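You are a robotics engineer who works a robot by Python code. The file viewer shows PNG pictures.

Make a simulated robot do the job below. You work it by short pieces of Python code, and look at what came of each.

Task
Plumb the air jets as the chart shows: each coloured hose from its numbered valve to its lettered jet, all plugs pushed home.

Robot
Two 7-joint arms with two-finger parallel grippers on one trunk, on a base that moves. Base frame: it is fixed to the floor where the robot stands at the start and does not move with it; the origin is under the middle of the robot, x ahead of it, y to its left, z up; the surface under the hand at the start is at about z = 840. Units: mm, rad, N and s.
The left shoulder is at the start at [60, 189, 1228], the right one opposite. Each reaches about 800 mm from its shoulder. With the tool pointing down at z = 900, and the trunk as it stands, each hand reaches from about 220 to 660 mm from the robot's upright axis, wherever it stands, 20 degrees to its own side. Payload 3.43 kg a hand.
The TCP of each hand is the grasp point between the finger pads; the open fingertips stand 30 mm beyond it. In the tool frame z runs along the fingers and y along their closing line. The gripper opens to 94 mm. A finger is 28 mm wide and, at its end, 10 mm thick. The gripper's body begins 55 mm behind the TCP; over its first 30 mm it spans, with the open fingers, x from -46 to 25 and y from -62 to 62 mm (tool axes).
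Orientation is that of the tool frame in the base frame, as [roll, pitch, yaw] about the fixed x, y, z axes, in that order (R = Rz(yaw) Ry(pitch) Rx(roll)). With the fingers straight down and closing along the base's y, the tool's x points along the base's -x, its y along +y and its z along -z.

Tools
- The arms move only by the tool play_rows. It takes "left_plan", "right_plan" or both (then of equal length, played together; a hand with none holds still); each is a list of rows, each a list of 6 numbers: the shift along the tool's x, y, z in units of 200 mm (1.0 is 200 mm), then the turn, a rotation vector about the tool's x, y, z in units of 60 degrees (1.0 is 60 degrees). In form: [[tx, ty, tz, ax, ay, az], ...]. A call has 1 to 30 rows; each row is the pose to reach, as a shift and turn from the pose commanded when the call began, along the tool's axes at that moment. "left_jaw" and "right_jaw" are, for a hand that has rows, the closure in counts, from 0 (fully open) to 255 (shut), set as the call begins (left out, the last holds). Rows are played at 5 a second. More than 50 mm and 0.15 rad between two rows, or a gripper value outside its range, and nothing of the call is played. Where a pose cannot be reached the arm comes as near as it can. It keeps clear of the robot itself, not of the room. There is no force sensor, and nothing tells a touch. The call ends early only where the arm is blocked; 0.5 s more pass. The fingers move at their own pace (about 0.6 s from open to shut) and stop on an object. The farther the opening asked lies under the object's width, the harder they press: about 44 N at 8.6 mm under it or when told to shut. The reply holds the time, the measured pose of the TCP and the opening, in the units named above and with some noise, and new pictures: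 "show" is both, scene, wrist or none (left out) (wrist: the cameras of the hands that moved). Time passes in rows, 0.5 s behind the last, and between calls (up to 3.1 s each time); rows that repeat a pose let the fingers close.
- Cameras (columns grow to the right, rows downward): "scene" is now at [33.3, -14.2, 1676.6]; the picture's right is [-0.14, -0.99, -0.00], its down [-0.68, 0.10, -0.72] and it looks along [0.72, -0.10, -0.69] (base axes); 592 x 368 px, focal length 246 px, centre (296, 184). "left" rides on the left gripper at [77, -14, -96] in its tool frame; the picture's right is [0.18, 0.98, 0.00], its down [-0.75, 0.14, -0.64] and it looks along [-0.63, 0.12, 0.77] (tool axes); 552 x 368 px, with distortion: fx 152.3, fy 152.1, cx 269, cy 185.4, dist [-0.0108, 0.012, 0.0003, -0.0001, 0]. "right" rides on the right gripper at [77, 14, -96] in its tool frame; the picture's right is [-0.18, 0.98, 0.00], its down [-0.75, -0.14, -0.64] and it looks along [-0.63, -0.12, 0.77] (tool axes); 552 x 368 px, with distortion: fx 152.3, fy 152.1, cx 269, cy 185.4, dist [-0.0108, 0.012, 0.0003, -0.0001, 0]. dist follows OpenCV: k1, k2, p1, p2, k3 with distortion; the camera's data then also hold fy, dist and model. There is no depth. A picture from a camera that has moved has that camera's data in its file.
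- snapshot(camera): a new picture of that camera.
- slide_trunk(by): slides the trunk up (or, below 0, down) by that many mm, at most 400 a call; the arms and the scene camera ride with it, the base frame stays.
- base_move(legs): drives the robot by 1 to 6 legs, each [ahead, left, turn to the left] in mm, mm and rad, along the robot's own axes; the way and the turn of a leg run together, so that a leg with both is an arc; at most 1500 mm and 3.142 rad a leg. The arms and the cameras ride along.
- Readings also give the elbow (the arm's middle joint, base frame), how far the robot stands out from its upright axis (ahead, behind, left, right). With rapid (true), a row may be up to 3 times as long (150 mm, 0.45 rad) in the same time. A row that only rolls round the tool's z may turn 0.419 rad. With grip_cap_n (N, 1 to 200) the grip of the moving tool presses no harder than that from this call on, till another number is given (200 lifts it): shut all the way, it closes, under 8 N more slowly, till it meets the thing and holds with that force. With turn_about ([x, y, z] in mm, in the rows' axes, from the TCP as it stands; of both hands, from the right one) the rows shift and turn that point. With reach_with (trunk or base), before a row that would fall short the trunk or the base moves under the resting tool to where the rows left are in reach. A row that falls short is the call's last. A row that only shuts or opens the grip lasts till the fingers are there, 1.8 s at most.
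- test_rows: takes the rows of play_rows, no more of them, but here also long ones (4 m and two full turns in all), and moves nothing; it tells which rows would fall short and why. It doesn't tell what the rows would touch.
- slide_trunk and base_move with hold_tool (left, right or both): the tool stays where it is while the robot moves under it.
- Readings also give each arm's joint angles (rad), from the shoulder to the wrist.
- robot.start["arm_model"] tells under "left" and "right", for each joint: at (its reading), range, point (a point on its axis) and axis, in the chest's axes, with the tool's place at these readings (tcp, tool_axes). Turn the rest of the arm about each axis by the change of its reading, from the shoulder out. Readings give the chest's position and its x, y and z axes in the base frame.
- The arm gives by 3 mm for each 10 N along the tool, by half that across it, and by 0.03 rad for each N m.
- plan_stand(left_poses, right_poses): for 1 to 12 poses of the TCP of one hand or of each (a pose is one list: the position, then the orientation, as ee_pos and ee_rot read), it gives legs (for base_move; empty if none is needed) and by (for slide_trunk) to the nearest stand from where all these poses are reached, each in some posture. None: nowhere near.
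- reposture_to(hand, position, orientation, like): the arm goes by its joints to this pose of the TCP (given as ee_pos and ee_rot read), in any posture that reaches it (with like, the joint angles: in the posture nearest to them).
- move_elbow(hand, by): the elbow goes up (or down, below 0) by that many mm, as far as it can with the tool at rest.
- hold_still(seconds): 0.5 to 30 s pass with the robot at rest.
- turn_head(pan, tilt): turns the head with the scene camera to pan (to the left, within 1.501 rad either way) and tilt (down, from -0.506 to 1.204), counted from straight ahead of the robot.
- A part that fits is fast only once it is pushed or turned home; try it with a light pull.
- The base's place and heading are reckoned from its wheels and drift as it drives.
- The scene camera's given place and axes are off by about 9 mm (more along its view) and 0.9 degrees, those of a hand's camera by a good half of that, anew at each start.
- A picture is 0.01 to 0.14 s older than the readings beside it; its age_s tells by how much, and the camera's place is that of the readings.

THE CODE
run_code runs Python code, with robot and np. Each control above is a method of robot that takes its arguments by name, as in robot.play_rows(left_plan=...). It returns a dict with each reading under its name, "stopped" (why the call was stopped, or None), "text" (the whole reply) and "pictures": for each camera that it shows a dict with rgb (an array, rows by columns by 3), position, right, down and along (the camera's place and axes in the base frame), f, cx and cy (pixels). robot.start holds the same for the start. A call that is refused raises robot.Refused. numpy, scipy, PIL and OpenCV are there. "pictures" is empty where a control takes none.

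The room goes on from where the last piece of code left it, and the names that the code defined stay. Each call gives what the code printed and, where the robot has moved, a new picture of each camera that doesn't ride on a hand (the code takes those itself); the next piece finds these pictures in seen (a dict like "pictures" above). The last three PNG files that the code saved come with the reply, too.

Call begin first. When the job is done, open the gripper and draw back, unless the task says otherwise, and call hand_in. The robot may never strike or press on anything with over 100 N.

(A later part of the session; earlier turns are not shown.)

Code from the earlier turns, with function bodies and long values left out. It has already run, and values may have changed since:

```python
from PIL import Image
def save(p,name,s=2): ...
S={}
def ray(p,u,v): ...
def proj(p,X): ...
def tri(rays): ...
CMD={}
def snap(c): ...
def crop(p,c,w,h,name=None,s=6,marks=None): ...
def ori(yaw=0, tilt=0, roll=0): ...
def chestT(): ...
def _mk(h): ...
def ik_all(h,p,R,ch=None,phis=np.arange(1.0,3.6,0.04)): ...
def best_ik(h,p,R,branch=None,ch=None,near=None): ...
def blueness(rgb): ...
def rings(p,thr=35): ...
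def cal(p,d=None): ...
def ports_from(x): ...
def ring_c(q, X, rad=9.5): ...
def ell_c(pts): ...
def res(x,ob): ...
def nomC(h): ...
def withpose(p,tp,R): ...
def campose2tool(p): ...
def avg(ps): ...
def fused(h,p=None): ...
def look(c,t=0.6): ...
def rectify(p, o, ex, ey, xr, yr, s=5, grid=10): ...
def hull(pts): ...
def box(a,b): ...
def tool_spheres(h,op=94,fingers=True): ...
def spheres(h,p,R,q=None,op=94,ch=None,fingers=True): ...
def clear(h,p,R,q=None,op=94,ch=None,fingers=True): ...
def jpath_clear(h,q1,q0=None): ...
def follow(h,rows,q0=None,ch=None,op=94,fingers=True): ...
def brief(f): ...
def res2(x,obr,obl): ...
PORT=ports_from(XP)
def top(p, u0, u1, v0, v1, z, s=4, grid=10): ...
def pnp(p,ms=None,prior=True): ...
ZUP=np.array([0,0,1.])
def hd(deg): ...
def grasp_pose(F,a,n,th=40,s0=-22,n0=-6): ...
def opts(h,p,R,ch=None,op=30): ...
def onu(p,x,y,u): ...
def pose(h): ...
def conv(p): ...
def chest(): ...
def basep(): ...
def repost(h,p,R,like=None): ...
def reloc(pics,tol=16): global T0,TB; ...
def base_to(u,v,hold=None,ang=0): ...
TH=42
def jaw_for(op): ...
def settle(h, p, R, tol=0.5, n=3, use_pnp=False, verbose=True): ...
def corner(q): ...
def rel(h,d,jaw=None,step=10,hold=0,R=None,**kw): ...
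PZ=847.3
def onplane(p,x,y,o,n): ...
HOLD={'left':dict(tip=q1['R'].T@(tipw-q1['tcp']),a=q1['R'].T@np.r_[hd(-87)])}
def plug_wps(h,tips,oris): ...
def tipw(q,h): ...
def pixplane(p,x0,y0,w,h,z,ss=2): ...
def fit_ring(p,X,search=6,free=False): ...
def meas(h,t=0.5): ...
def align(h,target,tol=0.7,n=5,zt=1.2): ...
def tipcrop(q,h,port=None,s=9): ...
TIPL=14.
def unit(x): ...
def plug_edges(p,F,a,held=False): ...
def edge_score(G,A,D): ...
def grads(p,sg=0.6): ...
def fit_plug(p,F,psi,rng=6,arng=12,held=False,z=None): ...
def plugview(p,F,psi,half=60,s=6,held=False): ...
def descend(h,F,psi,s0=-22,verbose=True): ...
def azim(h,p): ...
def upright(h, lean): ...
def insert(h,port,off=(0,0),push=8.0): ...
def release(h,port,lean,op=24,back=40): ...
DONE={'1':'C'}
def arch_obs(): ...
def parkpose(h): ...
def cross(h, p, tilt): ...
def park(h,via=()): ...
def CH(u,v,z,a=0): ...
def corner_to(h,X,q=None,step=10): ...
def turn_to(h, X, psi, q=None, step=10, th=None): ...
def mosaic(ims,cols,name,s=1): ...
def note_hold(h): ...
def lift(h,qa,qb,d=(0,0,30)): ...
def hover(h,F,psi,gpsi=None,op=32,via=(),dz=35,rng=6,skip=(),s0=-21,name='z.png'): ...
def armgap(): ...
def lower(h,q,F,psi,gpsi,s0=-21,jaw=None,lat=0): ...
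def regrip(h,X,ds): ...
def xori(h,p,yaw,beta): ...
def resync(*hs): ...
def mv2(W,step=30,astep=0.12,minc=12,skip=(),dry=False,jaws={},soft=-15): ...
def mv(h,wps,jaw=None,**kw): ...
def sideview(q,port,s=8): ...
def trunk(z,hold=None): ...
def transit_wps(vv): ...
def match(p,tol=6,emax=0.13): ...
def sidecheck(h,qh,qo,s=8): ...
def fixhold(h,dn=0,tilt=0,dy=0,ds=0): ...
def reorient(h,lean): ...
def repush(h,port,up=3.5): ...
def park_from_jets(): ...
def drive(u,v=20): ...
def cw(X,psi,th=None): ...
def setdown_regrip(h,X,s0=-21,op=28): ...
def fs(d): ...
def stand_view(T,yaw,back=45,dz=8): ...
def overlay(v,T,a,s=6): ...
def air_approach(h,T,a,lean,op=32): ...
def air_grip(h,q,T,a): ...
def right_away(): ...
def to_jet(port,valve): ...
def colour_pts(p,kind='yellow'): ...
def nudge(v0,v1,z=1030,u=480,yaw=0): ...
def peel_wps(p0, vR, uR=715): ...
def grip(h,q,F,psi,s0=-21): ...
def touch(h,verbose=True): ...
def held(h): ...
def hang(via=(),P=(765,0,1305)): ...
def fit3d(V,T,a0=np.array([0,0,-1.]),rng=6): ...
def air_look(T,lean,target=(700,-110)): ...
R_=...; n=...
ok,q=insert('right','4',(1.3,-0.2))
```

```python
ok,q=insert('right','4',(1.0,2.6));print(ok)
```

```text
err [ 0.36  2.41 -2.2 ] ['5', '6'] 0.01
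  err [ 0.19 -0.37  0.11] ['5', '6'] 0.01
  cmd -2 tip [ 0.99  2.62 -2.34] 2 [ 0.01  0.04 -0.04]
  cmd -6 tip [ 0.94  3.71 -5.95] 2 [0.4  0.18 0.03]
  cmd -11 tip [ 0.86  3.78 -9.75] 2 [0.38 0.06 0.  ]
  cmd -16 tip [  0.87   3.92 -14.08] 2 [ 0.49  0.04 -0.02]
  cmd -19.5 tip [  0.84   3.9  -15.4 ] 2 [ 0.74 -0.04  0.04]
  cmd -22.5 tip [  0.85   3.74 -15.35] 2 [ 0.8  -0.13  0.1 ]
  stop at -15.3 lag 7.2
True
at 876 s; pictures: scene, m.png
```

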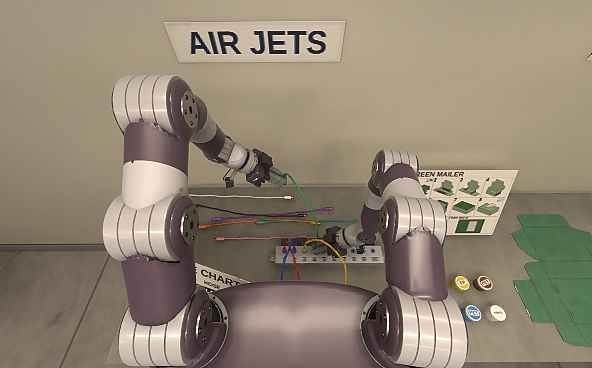

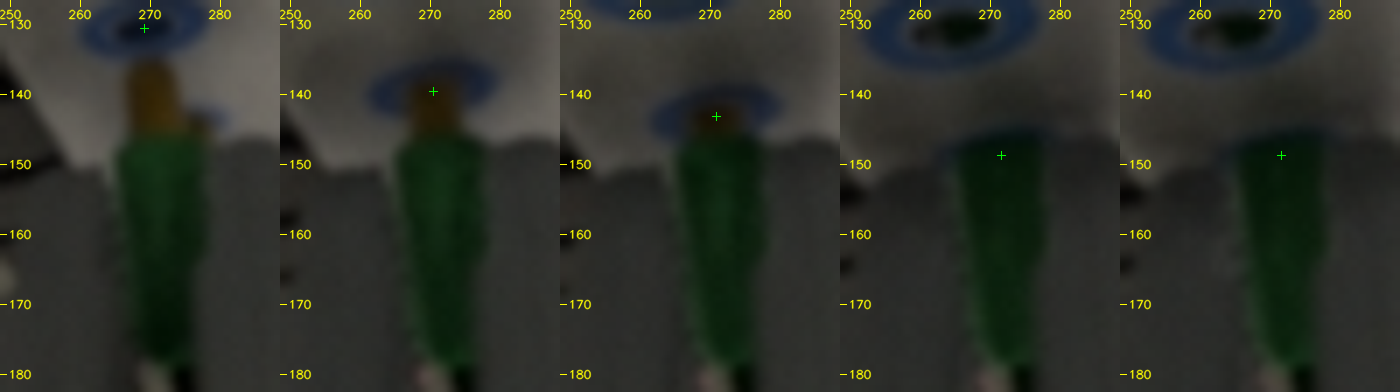

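```python
q=release('right','4',-90,op=30)
Image.fromarray(sideview(q,'4')).save('z.png')
```

```text
at 883 s; pictures: scene, m.png, z.png
```

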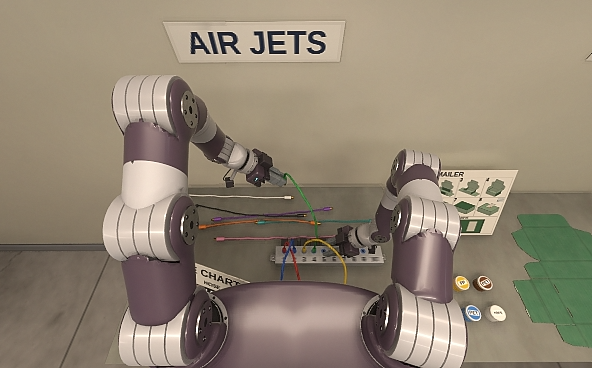

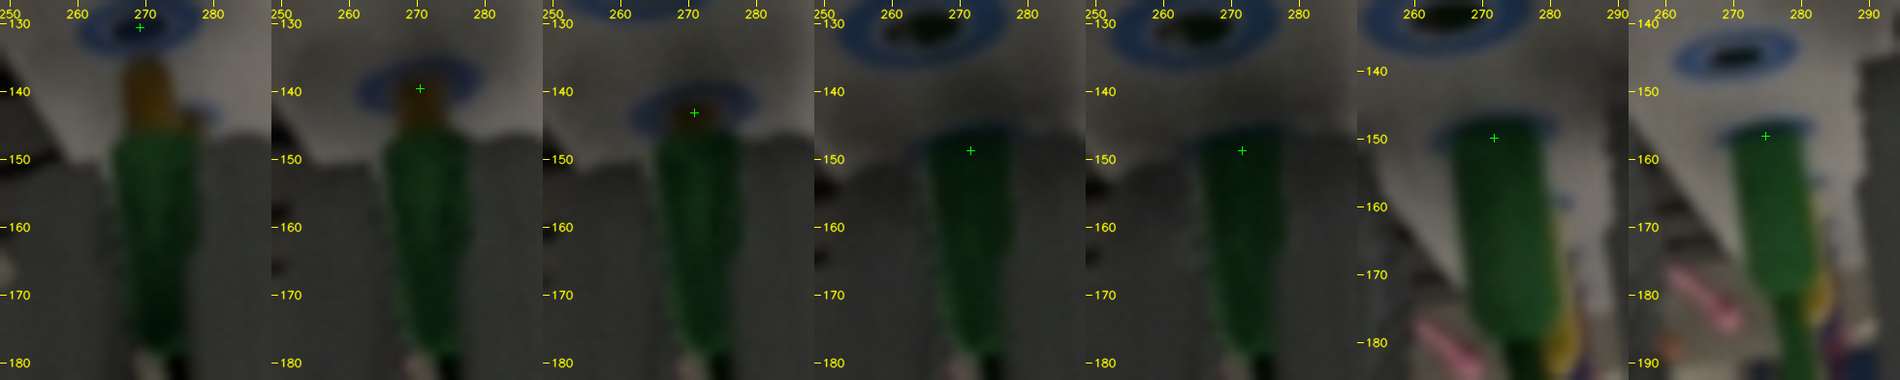

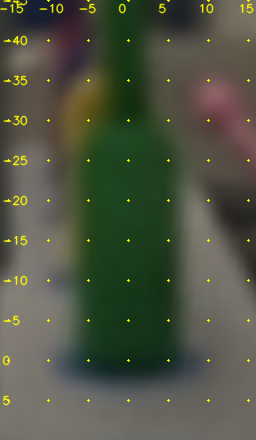

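```python
right_away(); q=to_jet('B','4')
```

```text
right pos [ 679.54 -267.71 1141.6 ] err [-0.46  2.29  1.6 ] rerr [-0.19  0.01  0.29] open 30.0 q [0.579, 0.913, -0.066, 1.871, -2.11, -0.876, 0.553] t 886.4
left pos [ 690.88   55.94 1170.6 ] err [ 0.88 -0.12  0.6 ] rerr [-0.05 -0.26  0.12] open 12.1 q [-0.058, 0.696, 0.108, 1.939, -1.707, -0.696, 0.599] t 887.2
base None [-65.61  21.95  -0.46] {}
left pos [ 329.66   24.6  1119.6 ] err [-0.34 -1.46 -0.4 ] rerr [0.32 0.   0.03] open 12.1 q [-0.744, 0.515, 0.51, 2.119, 0.75, -0.738, 0.0] t 893.3
reloc [2] [4.0646, -0.5911, -0.0006] rms 0.02
too few
left pos [340.29  25.42 949.8 ] err [ 1.89 -0.51 -0.29] rerr [-0.03  0.29  0.17] open 12.1 q [-0.716, 1.061, 0.639, 1.639, 0.602, -0.881, 0.171] t 896.8
[ 4.27 -0.57 24.64] ['B', 'D', 'F', 'G'] [-65.48  21.89  -0.46]
at 897 s; pictures: scene, left.png, z.png
```

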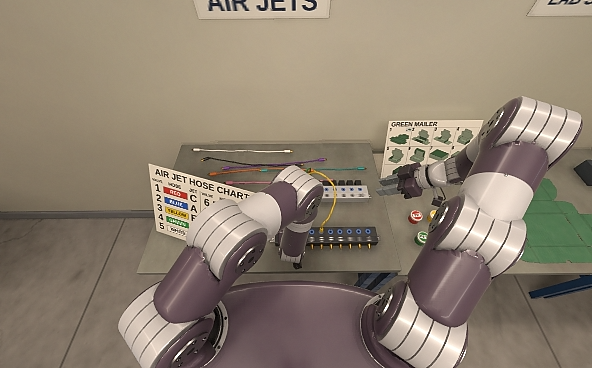

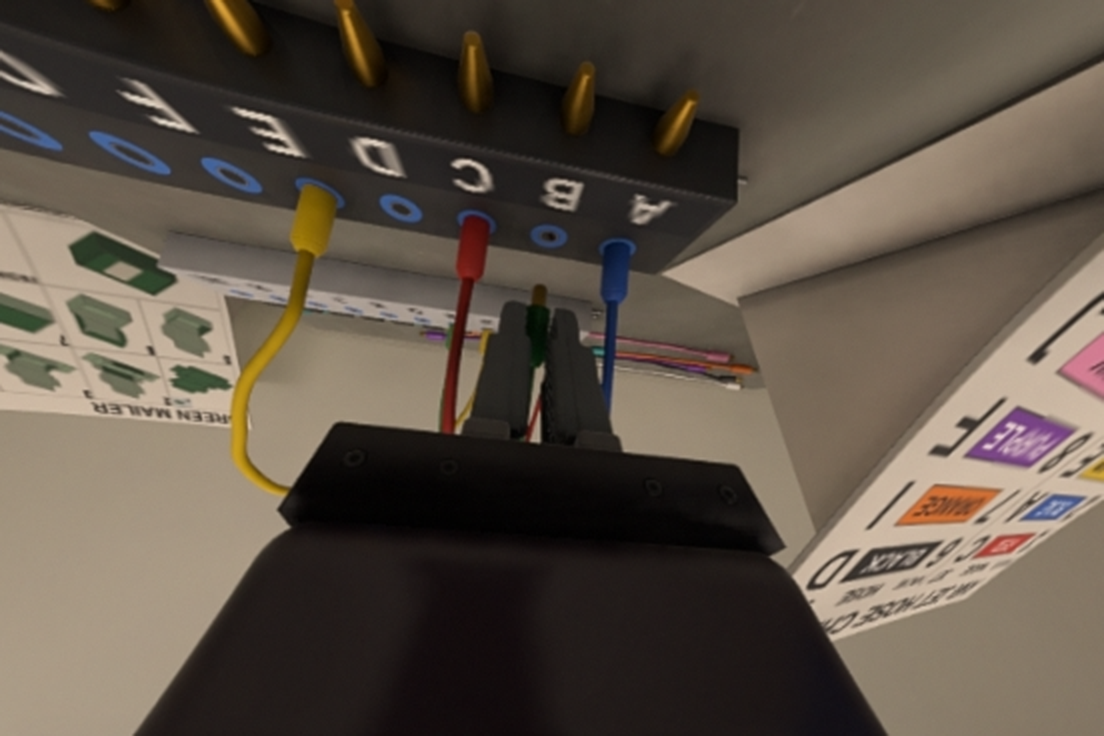

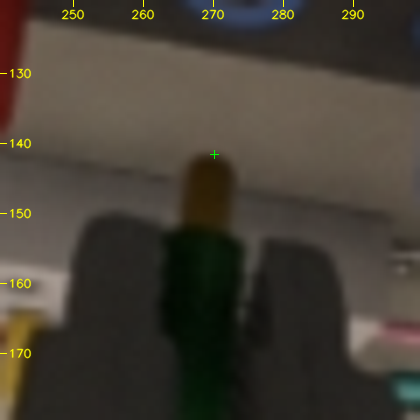

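```python
reloc([look('left',0)],14);resync()
ok,q=insert('left','B',(1.0,0.0));print(ok)
```

```text
reloc [4] [2.785, 0.8401, 0.0023] rms 0.26
  err [ -3.14   0.55 -20.72] ['B', 'D', 'F', 'G'] 0.04
  err [-0.38 -0.49  0.58] ['B', 'D', 'F', 'G'] 0.02
  cmd -2 tip [-0.26 -0.04 -1.44] 3 [ 0.13 -0.04 -0.1 ]
  cmd -6 tip [-0.59  0.05 -4.53] 3 [ 0.28 -0.06  0.08]
  cmd -11 tip [-0.97  0.1  -7.84] 2 [ 0.33 -0.64  0.18]
  cmd -16 tip [ -0.81   0.02 -12.51] 2 [ 0.3  -0.58  0.12]
  cmd -19.5 tip [ -0.89   0.07 -13.74] 2 [ 0.16 -0.79  0.1 ]
  cmd -22.5 tip [ -0.66   0.05 -13.91] 2 [ 0.07 -1.12  0.13]
  stop at -13.9 lag 8.6
True
at 909 s; pictures: scene, m.png
```

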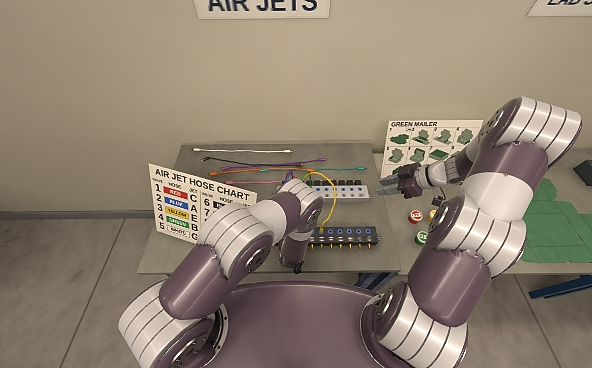

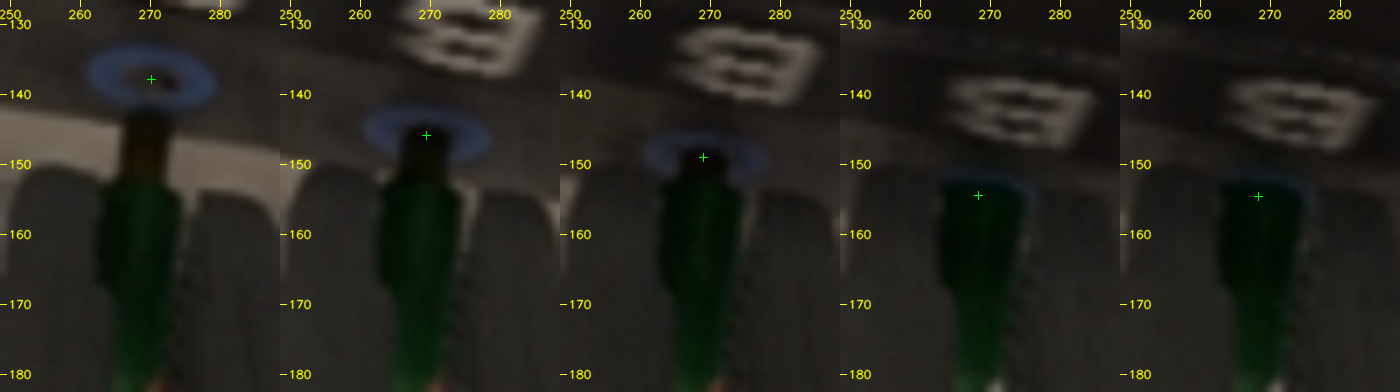

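```python
q=release('left','B',180)
mosaic([sideview(q,p) for p in 'ABC'],3,'z.png');DONE['4']='B';arch_obs()
```

```text
at 912 s; pictures: scene, m.png, z.png
```

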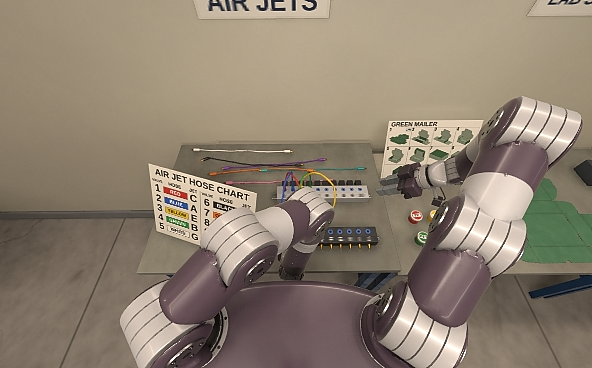

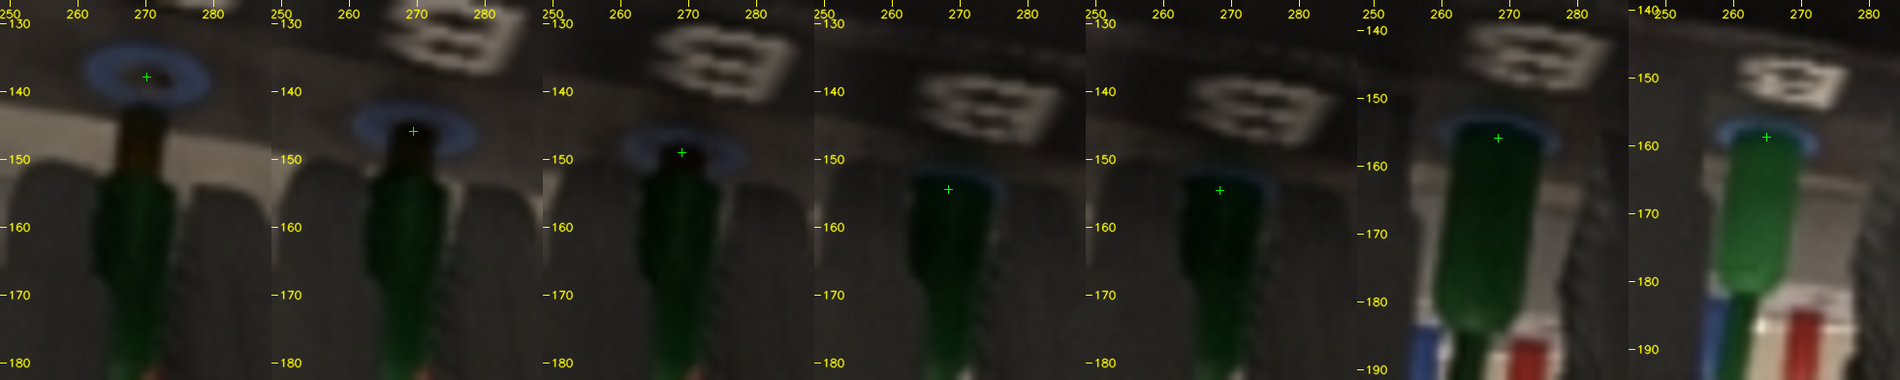

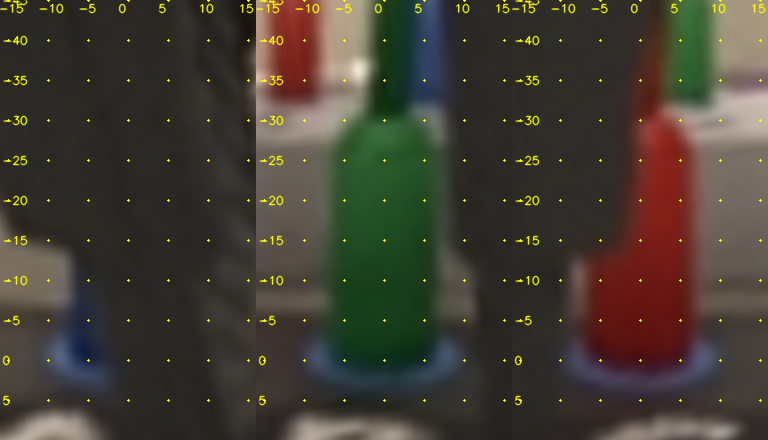

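```python
resync();print(park('right'),park_from_jets())
ps0=look('scene',0)
drive(225,20)
mv('right',[([670,-200,1060],ori(70,0))]);pr=look('right');reloc([pr],14);resync()
ps=look('scene',0);print(chest(),basep())
Image.fromarray(top(ps0,560,900,-380,620,PZ,1.8,50)).save('z.png')
save(ps0,'scene.png',2)
```

```text
right pos [ 328.   -310.52 1244.4 ] err [ 0.98 -2.04  2.4 ] rerr [-0.12 -0.08  0.1 ] open 30.0 q [0.391, 0.424, -0.075, 2.07, -0.003, 0.721, -0.045] t 917.4
left pos [ 326.71  353.27 1232.8 ] err [-0.28  1.66 -3.6 ] rerr [-0.03  0.17 -0.02] open 24.2 q [0.426, 0.344, 0.136, 1.962, 0.0, 0.702, -0.072] t 925.2
True True
base None [225.29  20.12   0.08] {}
right pos [ 669.54 -201.92 1059.6 ] err [-0.46 -1.92 -0.4 ] rerr [-0.08  0.12  0.01] open 30.0 q [0.075, 0.831, 0.168, 1.836, -0.007, 0.309, -1.293] t 932.2
reloc [8] [-5.4159, -1.6832, -0.0026] rms 0.15
[ 222.61   17.52 1347.8 ] [220.1   19.01  -0.07]
at 933 s; pictures: scene, z.png, scene.png
```

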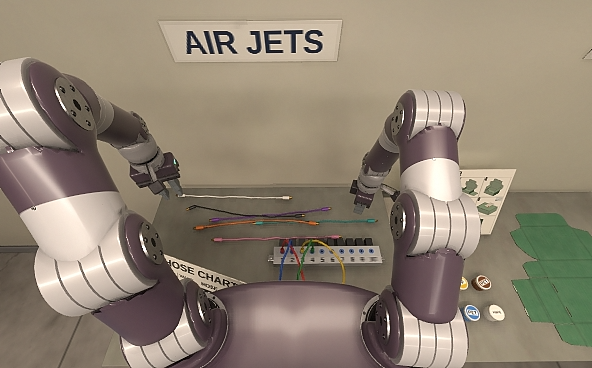

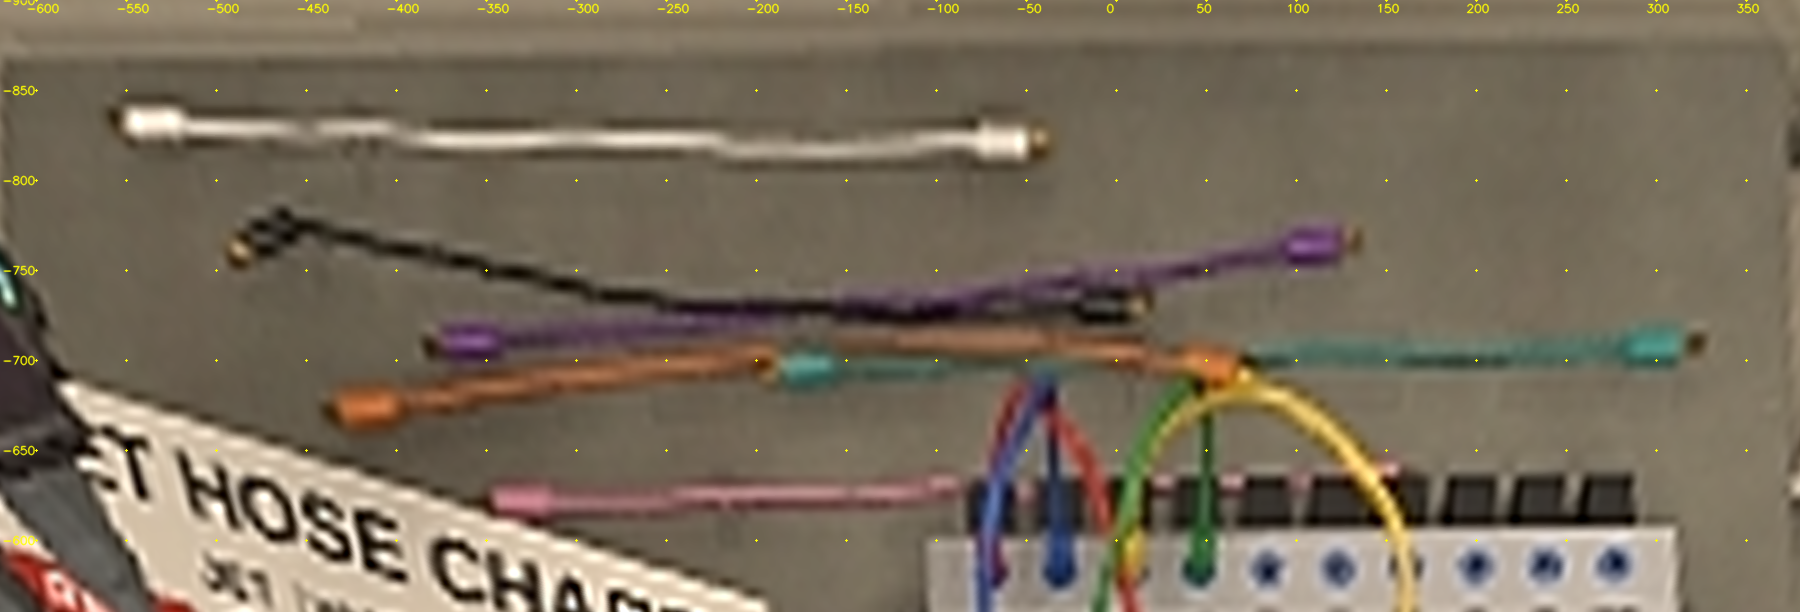

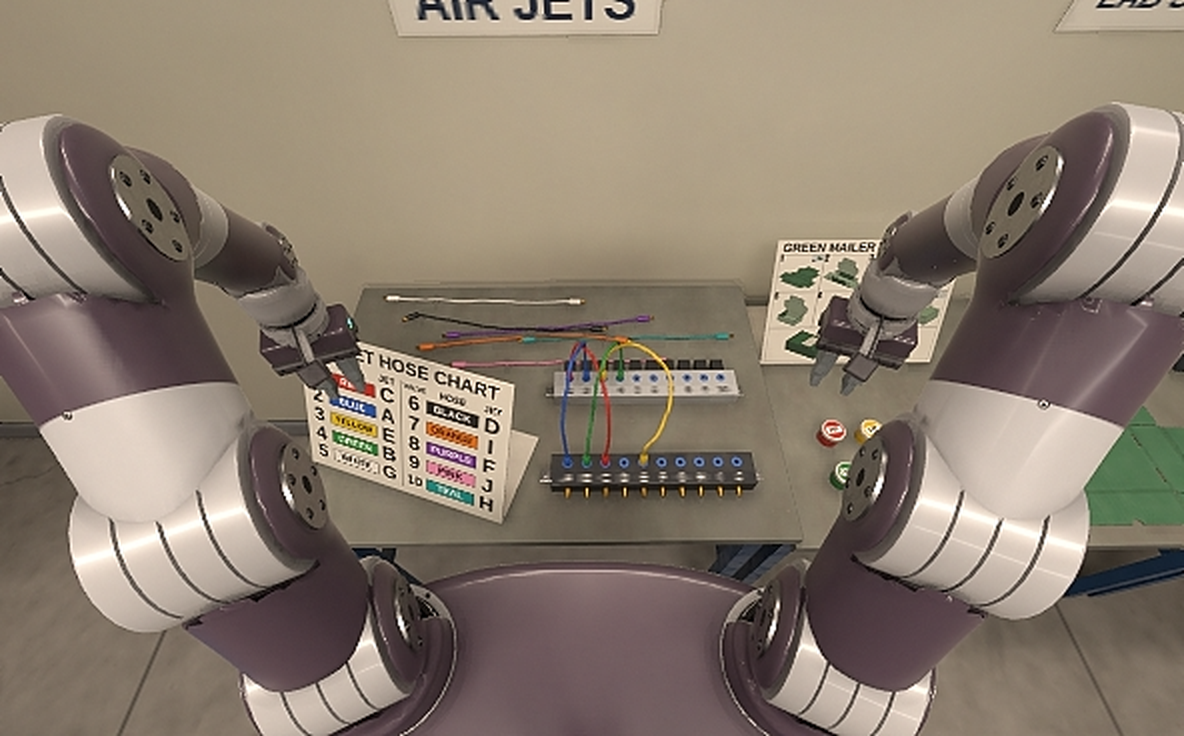

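```python
F=np.array([828,547,PZ]);psi=88
for gpsi in (88,80,72,65):
    gp,gR=grasp_pose(F+hd(psi)*-21,hd(gpsi),ZUP,TH,0,-7)
    print(gpsi);mv('left',[([735,470,1000],ori(-88,-35)),(gp+[0,0,35],gR),(gp,gR)],dry=True)
```

```text
88
left {'ok': False, 'row': 20, 'n': 24, 'q': array([ 0.29,  1.76,  0.16,  0.32, -0.96,  0.92, -1.25]), 'mg': np.float64(0.04274595185864294)} {'chart': 58}
80
left {'ok': False, 'row': 20, 'n': 24, 'q': array([ 0.3 ,  1.61,  0.38,  0.31, -1.03,  0.82, -1.23]), 'mg': np.float64(0.13338966163650023)} {}
72
left {'ok': False, 'row': 21, 'n': 24, 'q': array([ 0.32,  1.76,  0.24,  0.3 , -1.14,  0.72, -1.27]), 'mg': np.float64(0.13338966163650023)} {'chart': 46, 'wall': 55, 'table': 56}
65
left {'ok': False, 'row': 22, 'n': 24, 'q': array([ 0.35,  1.92,  0.08,  0.29, -1.28,  0.58, -1.31]), 'mg': np.float64(0.13338966163650023)} {'chart': 30, 'wall': 49, 'table': 37}
at 933 s; pictures: none, as the robot has not moved
```

```python
c0,Rc=chestT()
for dv in (0,60,120,180):
  for dz in (0,-30):
    for gpsi in (88,75,65):
        gp,gR=grasp_pose(F+hd(psi)*-21,hd(gpsi),ZUP,TH,0,-7)
        print(dv,dz,gpsi,opts('left',gp,gR,(c0+[10,dv,dz],Rc)))
```

```text
0 0 88 []
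0 0 75 []
0 0 65 []
0 -30 88 []
0 -30 75 []
0 -30 65 ['+1 mg 0.41 [ 0.35  1.89 -0.04  0.6  -1.51  0.55 -1.05] table 37', '-1 mg 0.41 [ 0.35  1.89 -0.04  0.6   1.63 -0.55  2.1 ] table 37']
60 0 88 []
60 0 75 []
60 0 65 ['+1 mg 0.33 [ 0.24  2.   -0.11  0.59 -1.49  0.63 -0.97] table 37', '-1 mg 0.40 [ 0.24  1.94  0.07  0.43  1.71 -0.63  2.11] chart 36']
60 -30 88 []
60 -30 75 ['+1 mg 0.18 [ 0.2   1.98 -0.11  0.49 -1.23  0.78 -1.1 ] chart 26', '-1 mg 0.34 [ 0.2   1.98 -0.11  0.49  1.91 -0.78  2.04] chart 26']
60 -30 65 ['+1 mg 0.34 [ 0.24  1.7   0.25  0.57 -1.55  0.62 -0.9 ] table 37', '-1 mg 0.54 [ 0.24  1.7   0.25  0.57  1.6  -0.62  2.24] table 37']
120 0 88 []
120 0 75 []
120 0 65 ['+1 mg 0.27 [ 0.11  1.9  -0.02  0.68 -1.5   0.69 -0.83] table 37', '-1 mg 0.48 [ 0.11  1.84  0.17  0.52  1.69 -0.7   2.25] table 37']
120 -30 88 []
120 -30 75 ['+1 mg 0.13 [ 0.08  1.86  0.02  0.56 -1.24  0.83 -0.96] table 37', '-1 mg 0.47 [ 0.08  1.86  0.02  0.56  1.9  -0.83  2.18] table 37']
120 -30 65 ['+1 mg 0.27 [ 0.11  1.67  0.21  0.73 -1.55  0.69 -0.76] table 37', '-1 mg 0.62 [ 0.11  1.67  0.21  0.73  1.59 -0.69  2.38] table 37']
180 0 88 []
180 0 75 []
180 0 65 ['+1 mg 0.20 [-0.02  1.85  0.09  0.62 -1.4   0.76 -0.81] table 37', '-1 mg 0.55 [-0.02  1.85  0.09  0.62  1.74 -0.76  2.33] table 37']
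180 -30 88 []
180 -30 75 ['+1 mg 0.05 [-0.04  1.83  0.07  0.54 -1.17  0.91 -0.92] table 37', '-1 mg 0.50 [-0.04  1.83  0.07  0.54  1.97 -0.91  2.22] table 37']
180 -30 65 ['+1 mg 0.21 [-0.02  1.72  0.06  0.86 -1.48  0.75 -0.7 ] table 37', '-1 mg 0.62 [-0.02  1.64  0.27  0.69  1.7  -0.76  2.39] table 37']
at 933 s; pictures: none, as the robot has not moved
```

```python
drive(224,65);trunk(1322);pr=look('right');reloc([pr],14);resync();print(chest(),basep())
gpsi=66
r=hover('left',[828,547],88,gpsi,op=32,via=[([735,470,1000],ori(-100,-35))],rng=9)
if r: q,F,psi=r
```

```text
base None [223.31  65.56   0.27] {}
trunk None [ 225.24   63.09 1324.2 ]
reloc [4] [0.5867, -0.1922, -0.0002] rms 0.04
[ 225.86   62.94 1324.2 ] [223.85  65.06   0.2 ]
left pos [824.27 514.71 903.8 ] err [ 2.26  0.51 -1.98] rerr [-0.06  0.26  0.16] open 32.1 q [0.257, 1.662, 0.101, 0.766, -1.553, 0.621, -0.89] t 943.1
plug [829.95 539.57 847.3 ] 90.0 1.43 rings 0 corner [829.06 527.07 873.66] chest [ 227.79   63.48 1323.1 ]
at 944 s; pictures: scene, z.png
```

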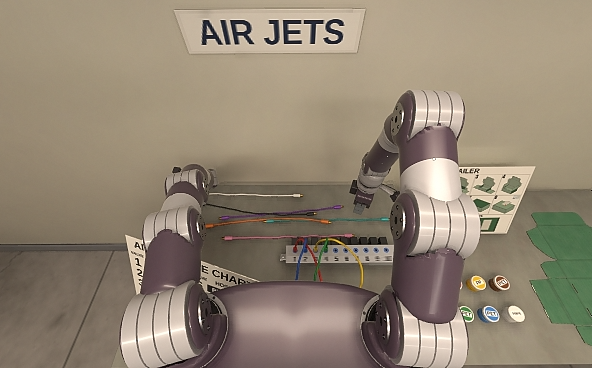

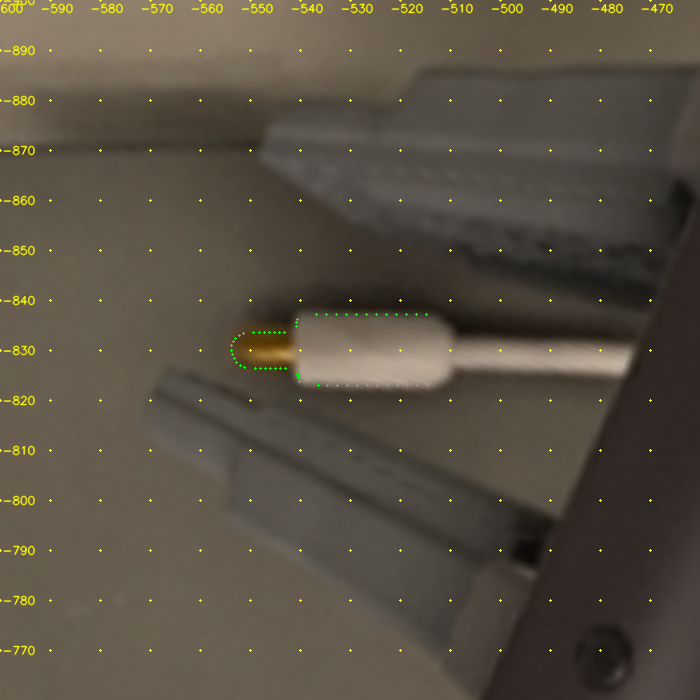

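```python
q,F,psi=lower('left',q,F,psi,68,s0=-18,jaw=32)
ok=grip('left',q,F,psi,-18);print(ok,HOLD['left']['tip'],S['left_joint angles'])
```

```text
low [829.16 522.01 845.42] [830.06 540.32 847.3 ] 89.1 1.36
 touch [[840.5, 3.7]] -> 840.3
 down [830.5  521.22 840.3 ] s0 -18.2 lat -0.8
 held [830.48 521.64 850.31] open 12.1 tip [15.69 -1.26 51.48] px [268.9  140.31] dpsi 3.4 s0 -21.8 1.32
 opening 12.1 12.1
True [15.69 -1.26 51.48] [0.239, 1.84, -0.002, 0.616, -1.429, 0.654, -0.998]
at 954 s; pictures: scene, m.png
```

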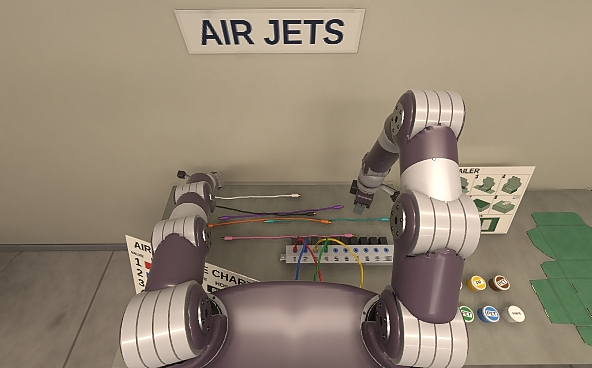

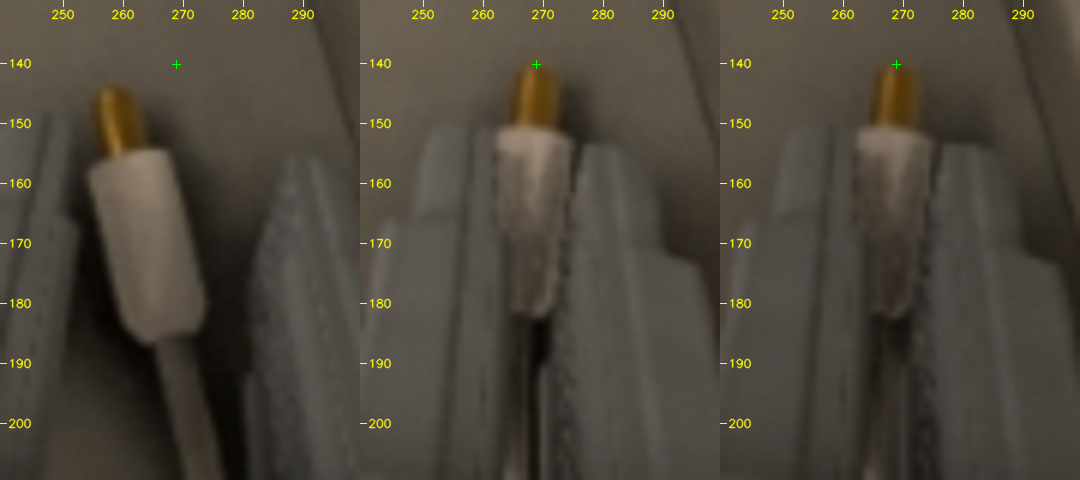

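```python
rel('left',[0,0,25],step=4);print(held('left'))
resync('left'); w=peel_wps(CMD['left'][0],60)
print(w[0][0],w[1][0],w[3][0])
mv('left',w,dry=True)
```

```text
True
[780.02 449.76 993.66] [ 735.  360. 1060.] [np.float64(750.0), 270, 1160]
left {'ok': True, 'q': array([ 0.34,  0.71,  0.29,  1.45, -2.22, -0.99,  0.85]), 'mg': np.float64(0.26), 'q6': np.float64(0.03)} {'chart': 47, 'wall': 49}
arm gap 248
at 957 s; pictures: scene
```

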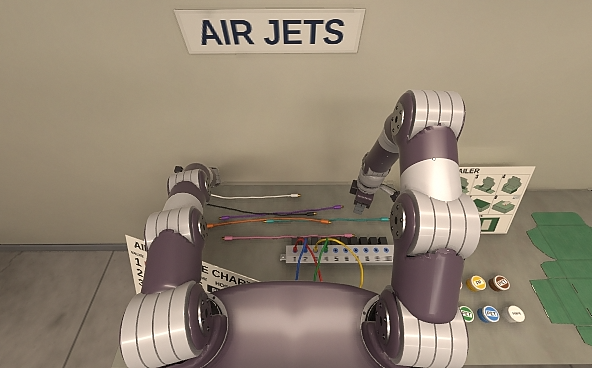

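```python
ok=mv('left',w[:1],step=12,astep=0.08) and held('left') and mv('left',w[1:],step=14,astep=0.1)
print(ok,held('left'))
if ok:
    trunk(1345);drive(224,20);pr=look('right');reloc([pr],14);resync();print(chest(),CMD['left'][0],CMD['right'][0])
save(look('scene',0),'scene.png',2)
```

```text
left pos [780.09 448.24 994.3 ] err [ 0.07 -1.52  0.64] rerr [0.08 0.13 0.23] open 12.1 q [0.192, 1.262, 0.093, 1.166, -0.871, 0.696, -1.084] t 959.1
left pos [ 751.4   267.92 1159.  ] err [ 1.4  -2.08 -1.  ] rerr [0.32 0.16 0.16] open 12.1 q [0.337, 0.937, -0.169, 1.728, -2.203, -0.967, 0.817] t 967.8
True True
trunk None [ 227.98   64.09 1343.5 ]
base None [222.66  19.09  -0.37] {}
reloc [8] [0.4878, 1.4243, 0.0008] rms 0.08
[ 227.27   20.26 1342.7 ] [ 752.62  224.05 1181.23] [ 667.93 -200.63 1056.19]
at 973 s; pictures: scene, scene.png
```

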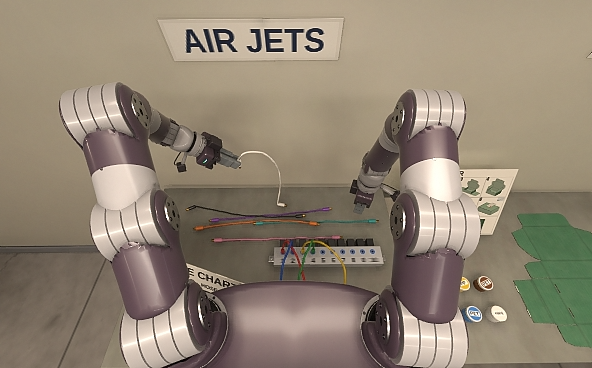

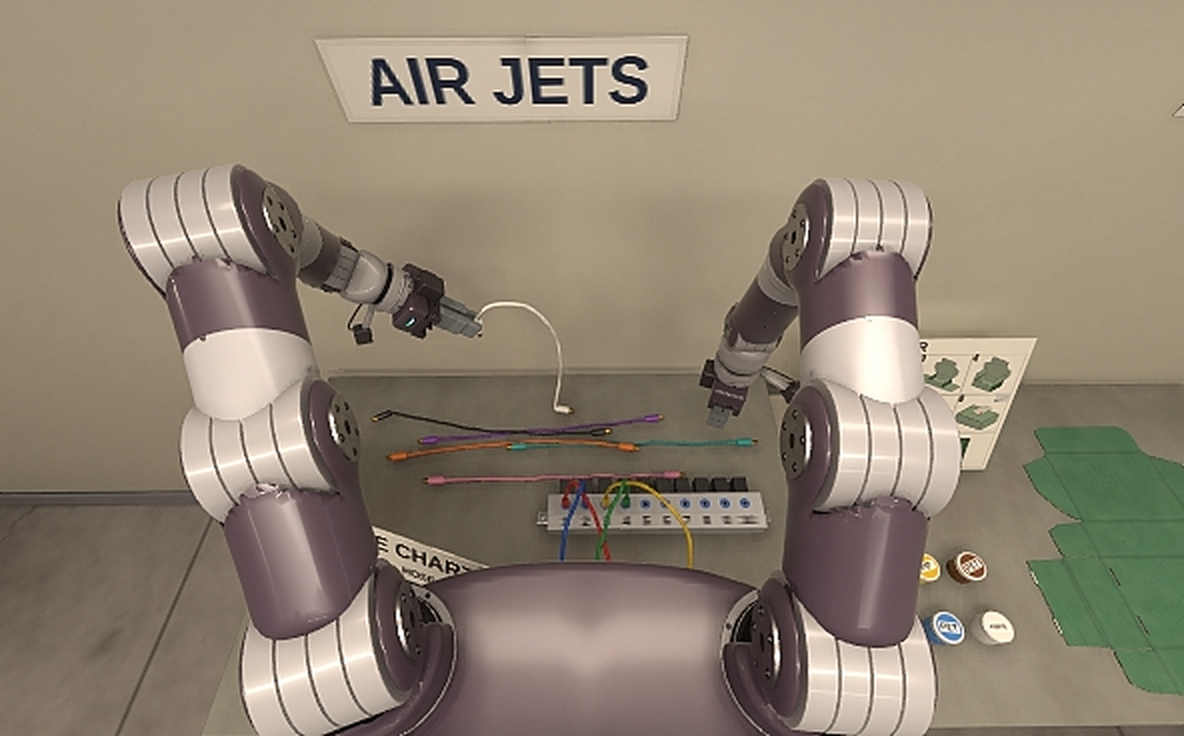

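```python
v,ps=hang(via=[([760,190,1250],None),([775,150,1305],None)])
```

```text
left pos [ 766.52   -1.48 1305.5 ] err [ 1.52 -1.48  0.5 ] rerr [ 0.01 -0.07 -0.06] open 12.1 q [-0.155, 0.74, -0.223, 1.646, -2.234, -0.927, 1.356] t 978.4
right pos [ 626.61 -197.71 1002.4 ] err [-0.5  -0.77 -0.2 ] rerr [ 0.17 -0.15 -0.14] open 93.9 q [0.483, 1.011, 0.344, 1.915, -1.311, -0.761, -0.188] t 984.4
at 987 s; pictures: scene, z.png
```

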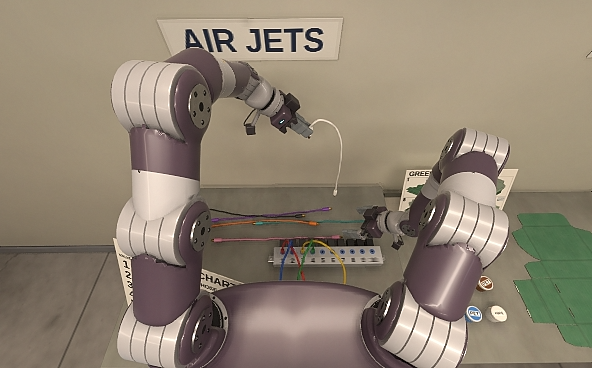

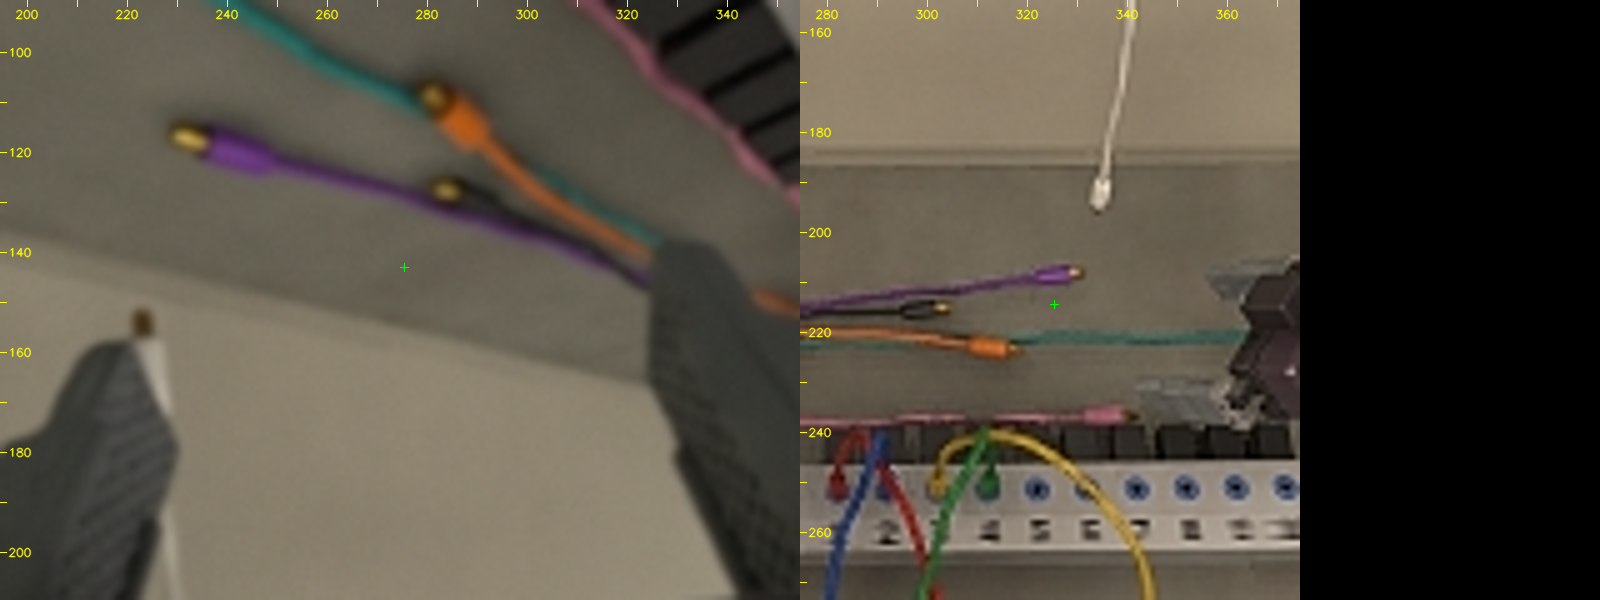

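```python
T,res=tri([ray(v,223,151.5),ray(ps,334,197)]);print(T,res)
def fitwide(V,T,R=21):
    Gs=[grads(v) for v in V];a0=np.array([0,0,-1.])
    E=[plug_edges(v,T-a0*TIPL,a0) for v in V];b=[proj(v,T)[0] for v in V]
    g=np.arange(-R,R+.1,1.75);gz=np.arange(-12.25,12.3,1.75);D=np.stack(np.meshgrid(g,g,gz),-1).reshape(-1,3);sh=[proj(v,T+D)-b_ for v,b_ in zip(V,b)]
    sc=np.array([[edge_score(G,e[0]+s_[k],e[1]) for G,e,s_ in zip(Gs,E,sh)] for k in range(len(D))])
    k=np.argmax(sc.mean(1)+sc.min(1));return fit3d(V,T+D[k],rng=3)
def air_look2(T,lean,target=(700,-115),wait=6):
    d=np.r_[np.array(target)-T[:2],0];resync()
    if np.linalg.norm(d)>15:
        ok=mv('right',[stand_view(T+d,52,75,25)]) and mv('left',[(CMD['left'][0]+d,None)],step=6);T=T+d
        if not ok: return None
    V=[]
    for yaw,bk,dz in((52,60,22),(108,55,12),(lean+180,55,12)):
        if not mv('right',[stand_view(T,yaw,bk,dz)]): return None
        V.append(meas('right',wait if not V else 0.8))
    T,a,sc=fitwide(V,T);print('tip',T,a,round(sc,2),[v['n'] for v in V])
    mosaic([overlay(v,T,a) for v in V],3,'z.png');return V,T,a
r=air_look2(T,-90)
if r: V,T,a=r
```

```text
[ 783.18 -143.77  910.96] [2.0762549864790554, 2.07625498647924]
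right pos [ 638.75 -192.22  981.1 ] err [-0.7   0.28 -2.47] rerr [-0.24  0.16  0.05] open 93.9 q [0.445, 1.072, 0.356, 1.848, -1.218, -0.768, -0.192] t 988.3
left pos [ 683.14   26.19 1304.7 ] err [ 1.15 -1.97 -2.1 ] rerr [ 0.04  0.08 -0.04] open 12.1 q [-0.119, 0.473, -0.141, 2.019, -2.117, -0.845, 1.136] t 991.8
right pos [ 649.67 -180.87  978.5 ] err [ 0.98 -0.19 -2.07] rerr [-0.24  0.16  0.05] open 93.9 q [0.393, 1.082, 0.354, 1.827, -1.182, -0.768, -0.173] t 992.7
right pos [ 727.67 -190.67  969.7 ] err [ 3.46 -1.15 -0.87] rerr [0.08 0.32 0.13] open 93.9 q [0.297, 1.59, -0.112, 1.028, -2.517, -1.199, 0.55] t 1001.0
right pos [ 701.35 -196.12  970.4 ] err [ 1.35 -2.77 -0.17] rerr [-0.    0.07 -0.11] open 93.9 q [0.365, 1.381, 0.026, 1.37, -2.236, -0.915, 0.429] t 1002.8
tip [ 708.95 -117.39  909.56] [ 0.04  0.04 -1.  ] 0.86 [2, 5, 4]
at 1004 s; pictures: scene, z.png
```

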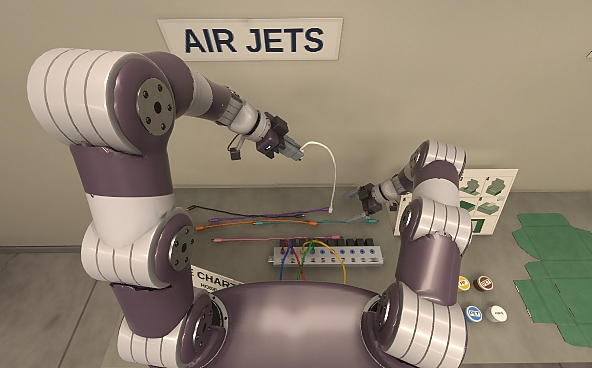

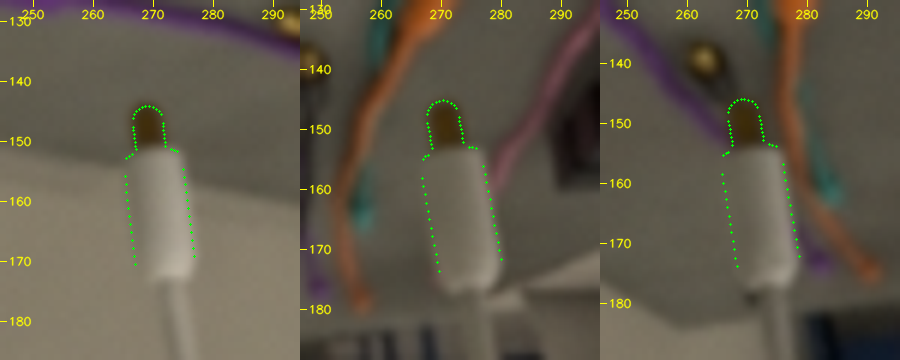

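```python
q=air_approach('right',T,a,-90)
mosaic([overlay(q,T,a),crop(q,(270,170),60,80,s=4)],2,'z.png')
```

```text
e [-0.37 23.75  1.88] 3
  e [-0.61 -1.27  0.37] 2
  e [ 0.23 -0.2  -0.18] 2
at 1008 s; pictures: scene, z.png
```

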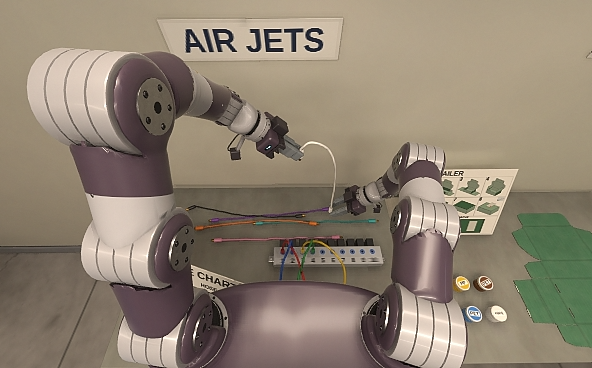

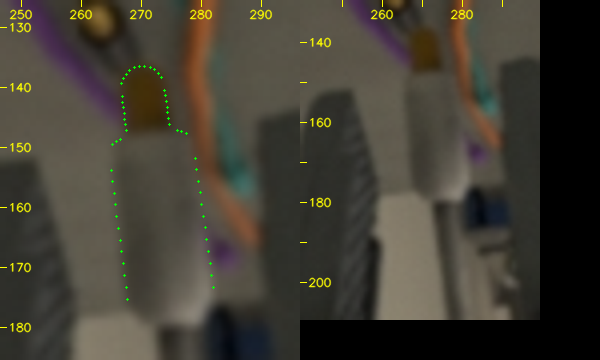

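```python
def to_valve(n,lean=-90,pl=None,soft=-25):
    vv=PORT[n][1];resync();pl=[690,vv+125,1170] if pl is None else pl
    ok=mv('left',[((CMD['left'][0]+pl)/2+[0,0,-5],None),(pl,ori(-80,42))],step=20)
    R_=upright('right',lean);t=tipw(meas('right',0),'right')
    ok=ok and mv('right',plug_wps('right',[[660,min(t[1],vv-30),950],PORT[n]+[30,-20,65],PORT[n]+[8,-10,50],PORT[n]+[0,0,22]],[R_]*4),step=20,soft=soft)
    if not ok: return None
    q=meas('right');print(tipw(q,'right')-PORT[n],q['seen'])
    save(q,'right.png',2);Image.fromarray(tipcrop(q,'right',n,7)).save('z.png');return q
qb=air_grip('right',q,T,a)
Image.fromarray(crop(qb,(270,160),50,70,s=6,marks=[HOLD['right']['px']])).save('m.png')
if S['right_opening']>10.5: q=to_valve('5')
```

```text
held 12.2 [15.28 -0.07 50.21] [0.67 0.   0.74] [-0.07 -0.58] [270.25 137.36]
left pos [ 690.07   41.99 1169.8 ] err [ 0.07  0.25 -0.2 ] rerr [ 0.01 -0.07  0.06] open 12.1 q [-0.075, 0.709, 0.038, 1.976, -1.791, -0.726, 0.63] t 1012.7
right pos [ 563.69 -106.13  944.6 ] err [ 1.07 -0.6  -2.36] rerr [-0.09 -0.03 -0.08] open 12.2 q [0.253, 1.161, 0.415, 1.756, -1.607, -0.705, -0.291] t 1015.6
[ 0.3  -1.71 21.44] ['5', '6', '7', 'D']
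at 1016 s; pictures: scene, m.png, right.png, z.png
```

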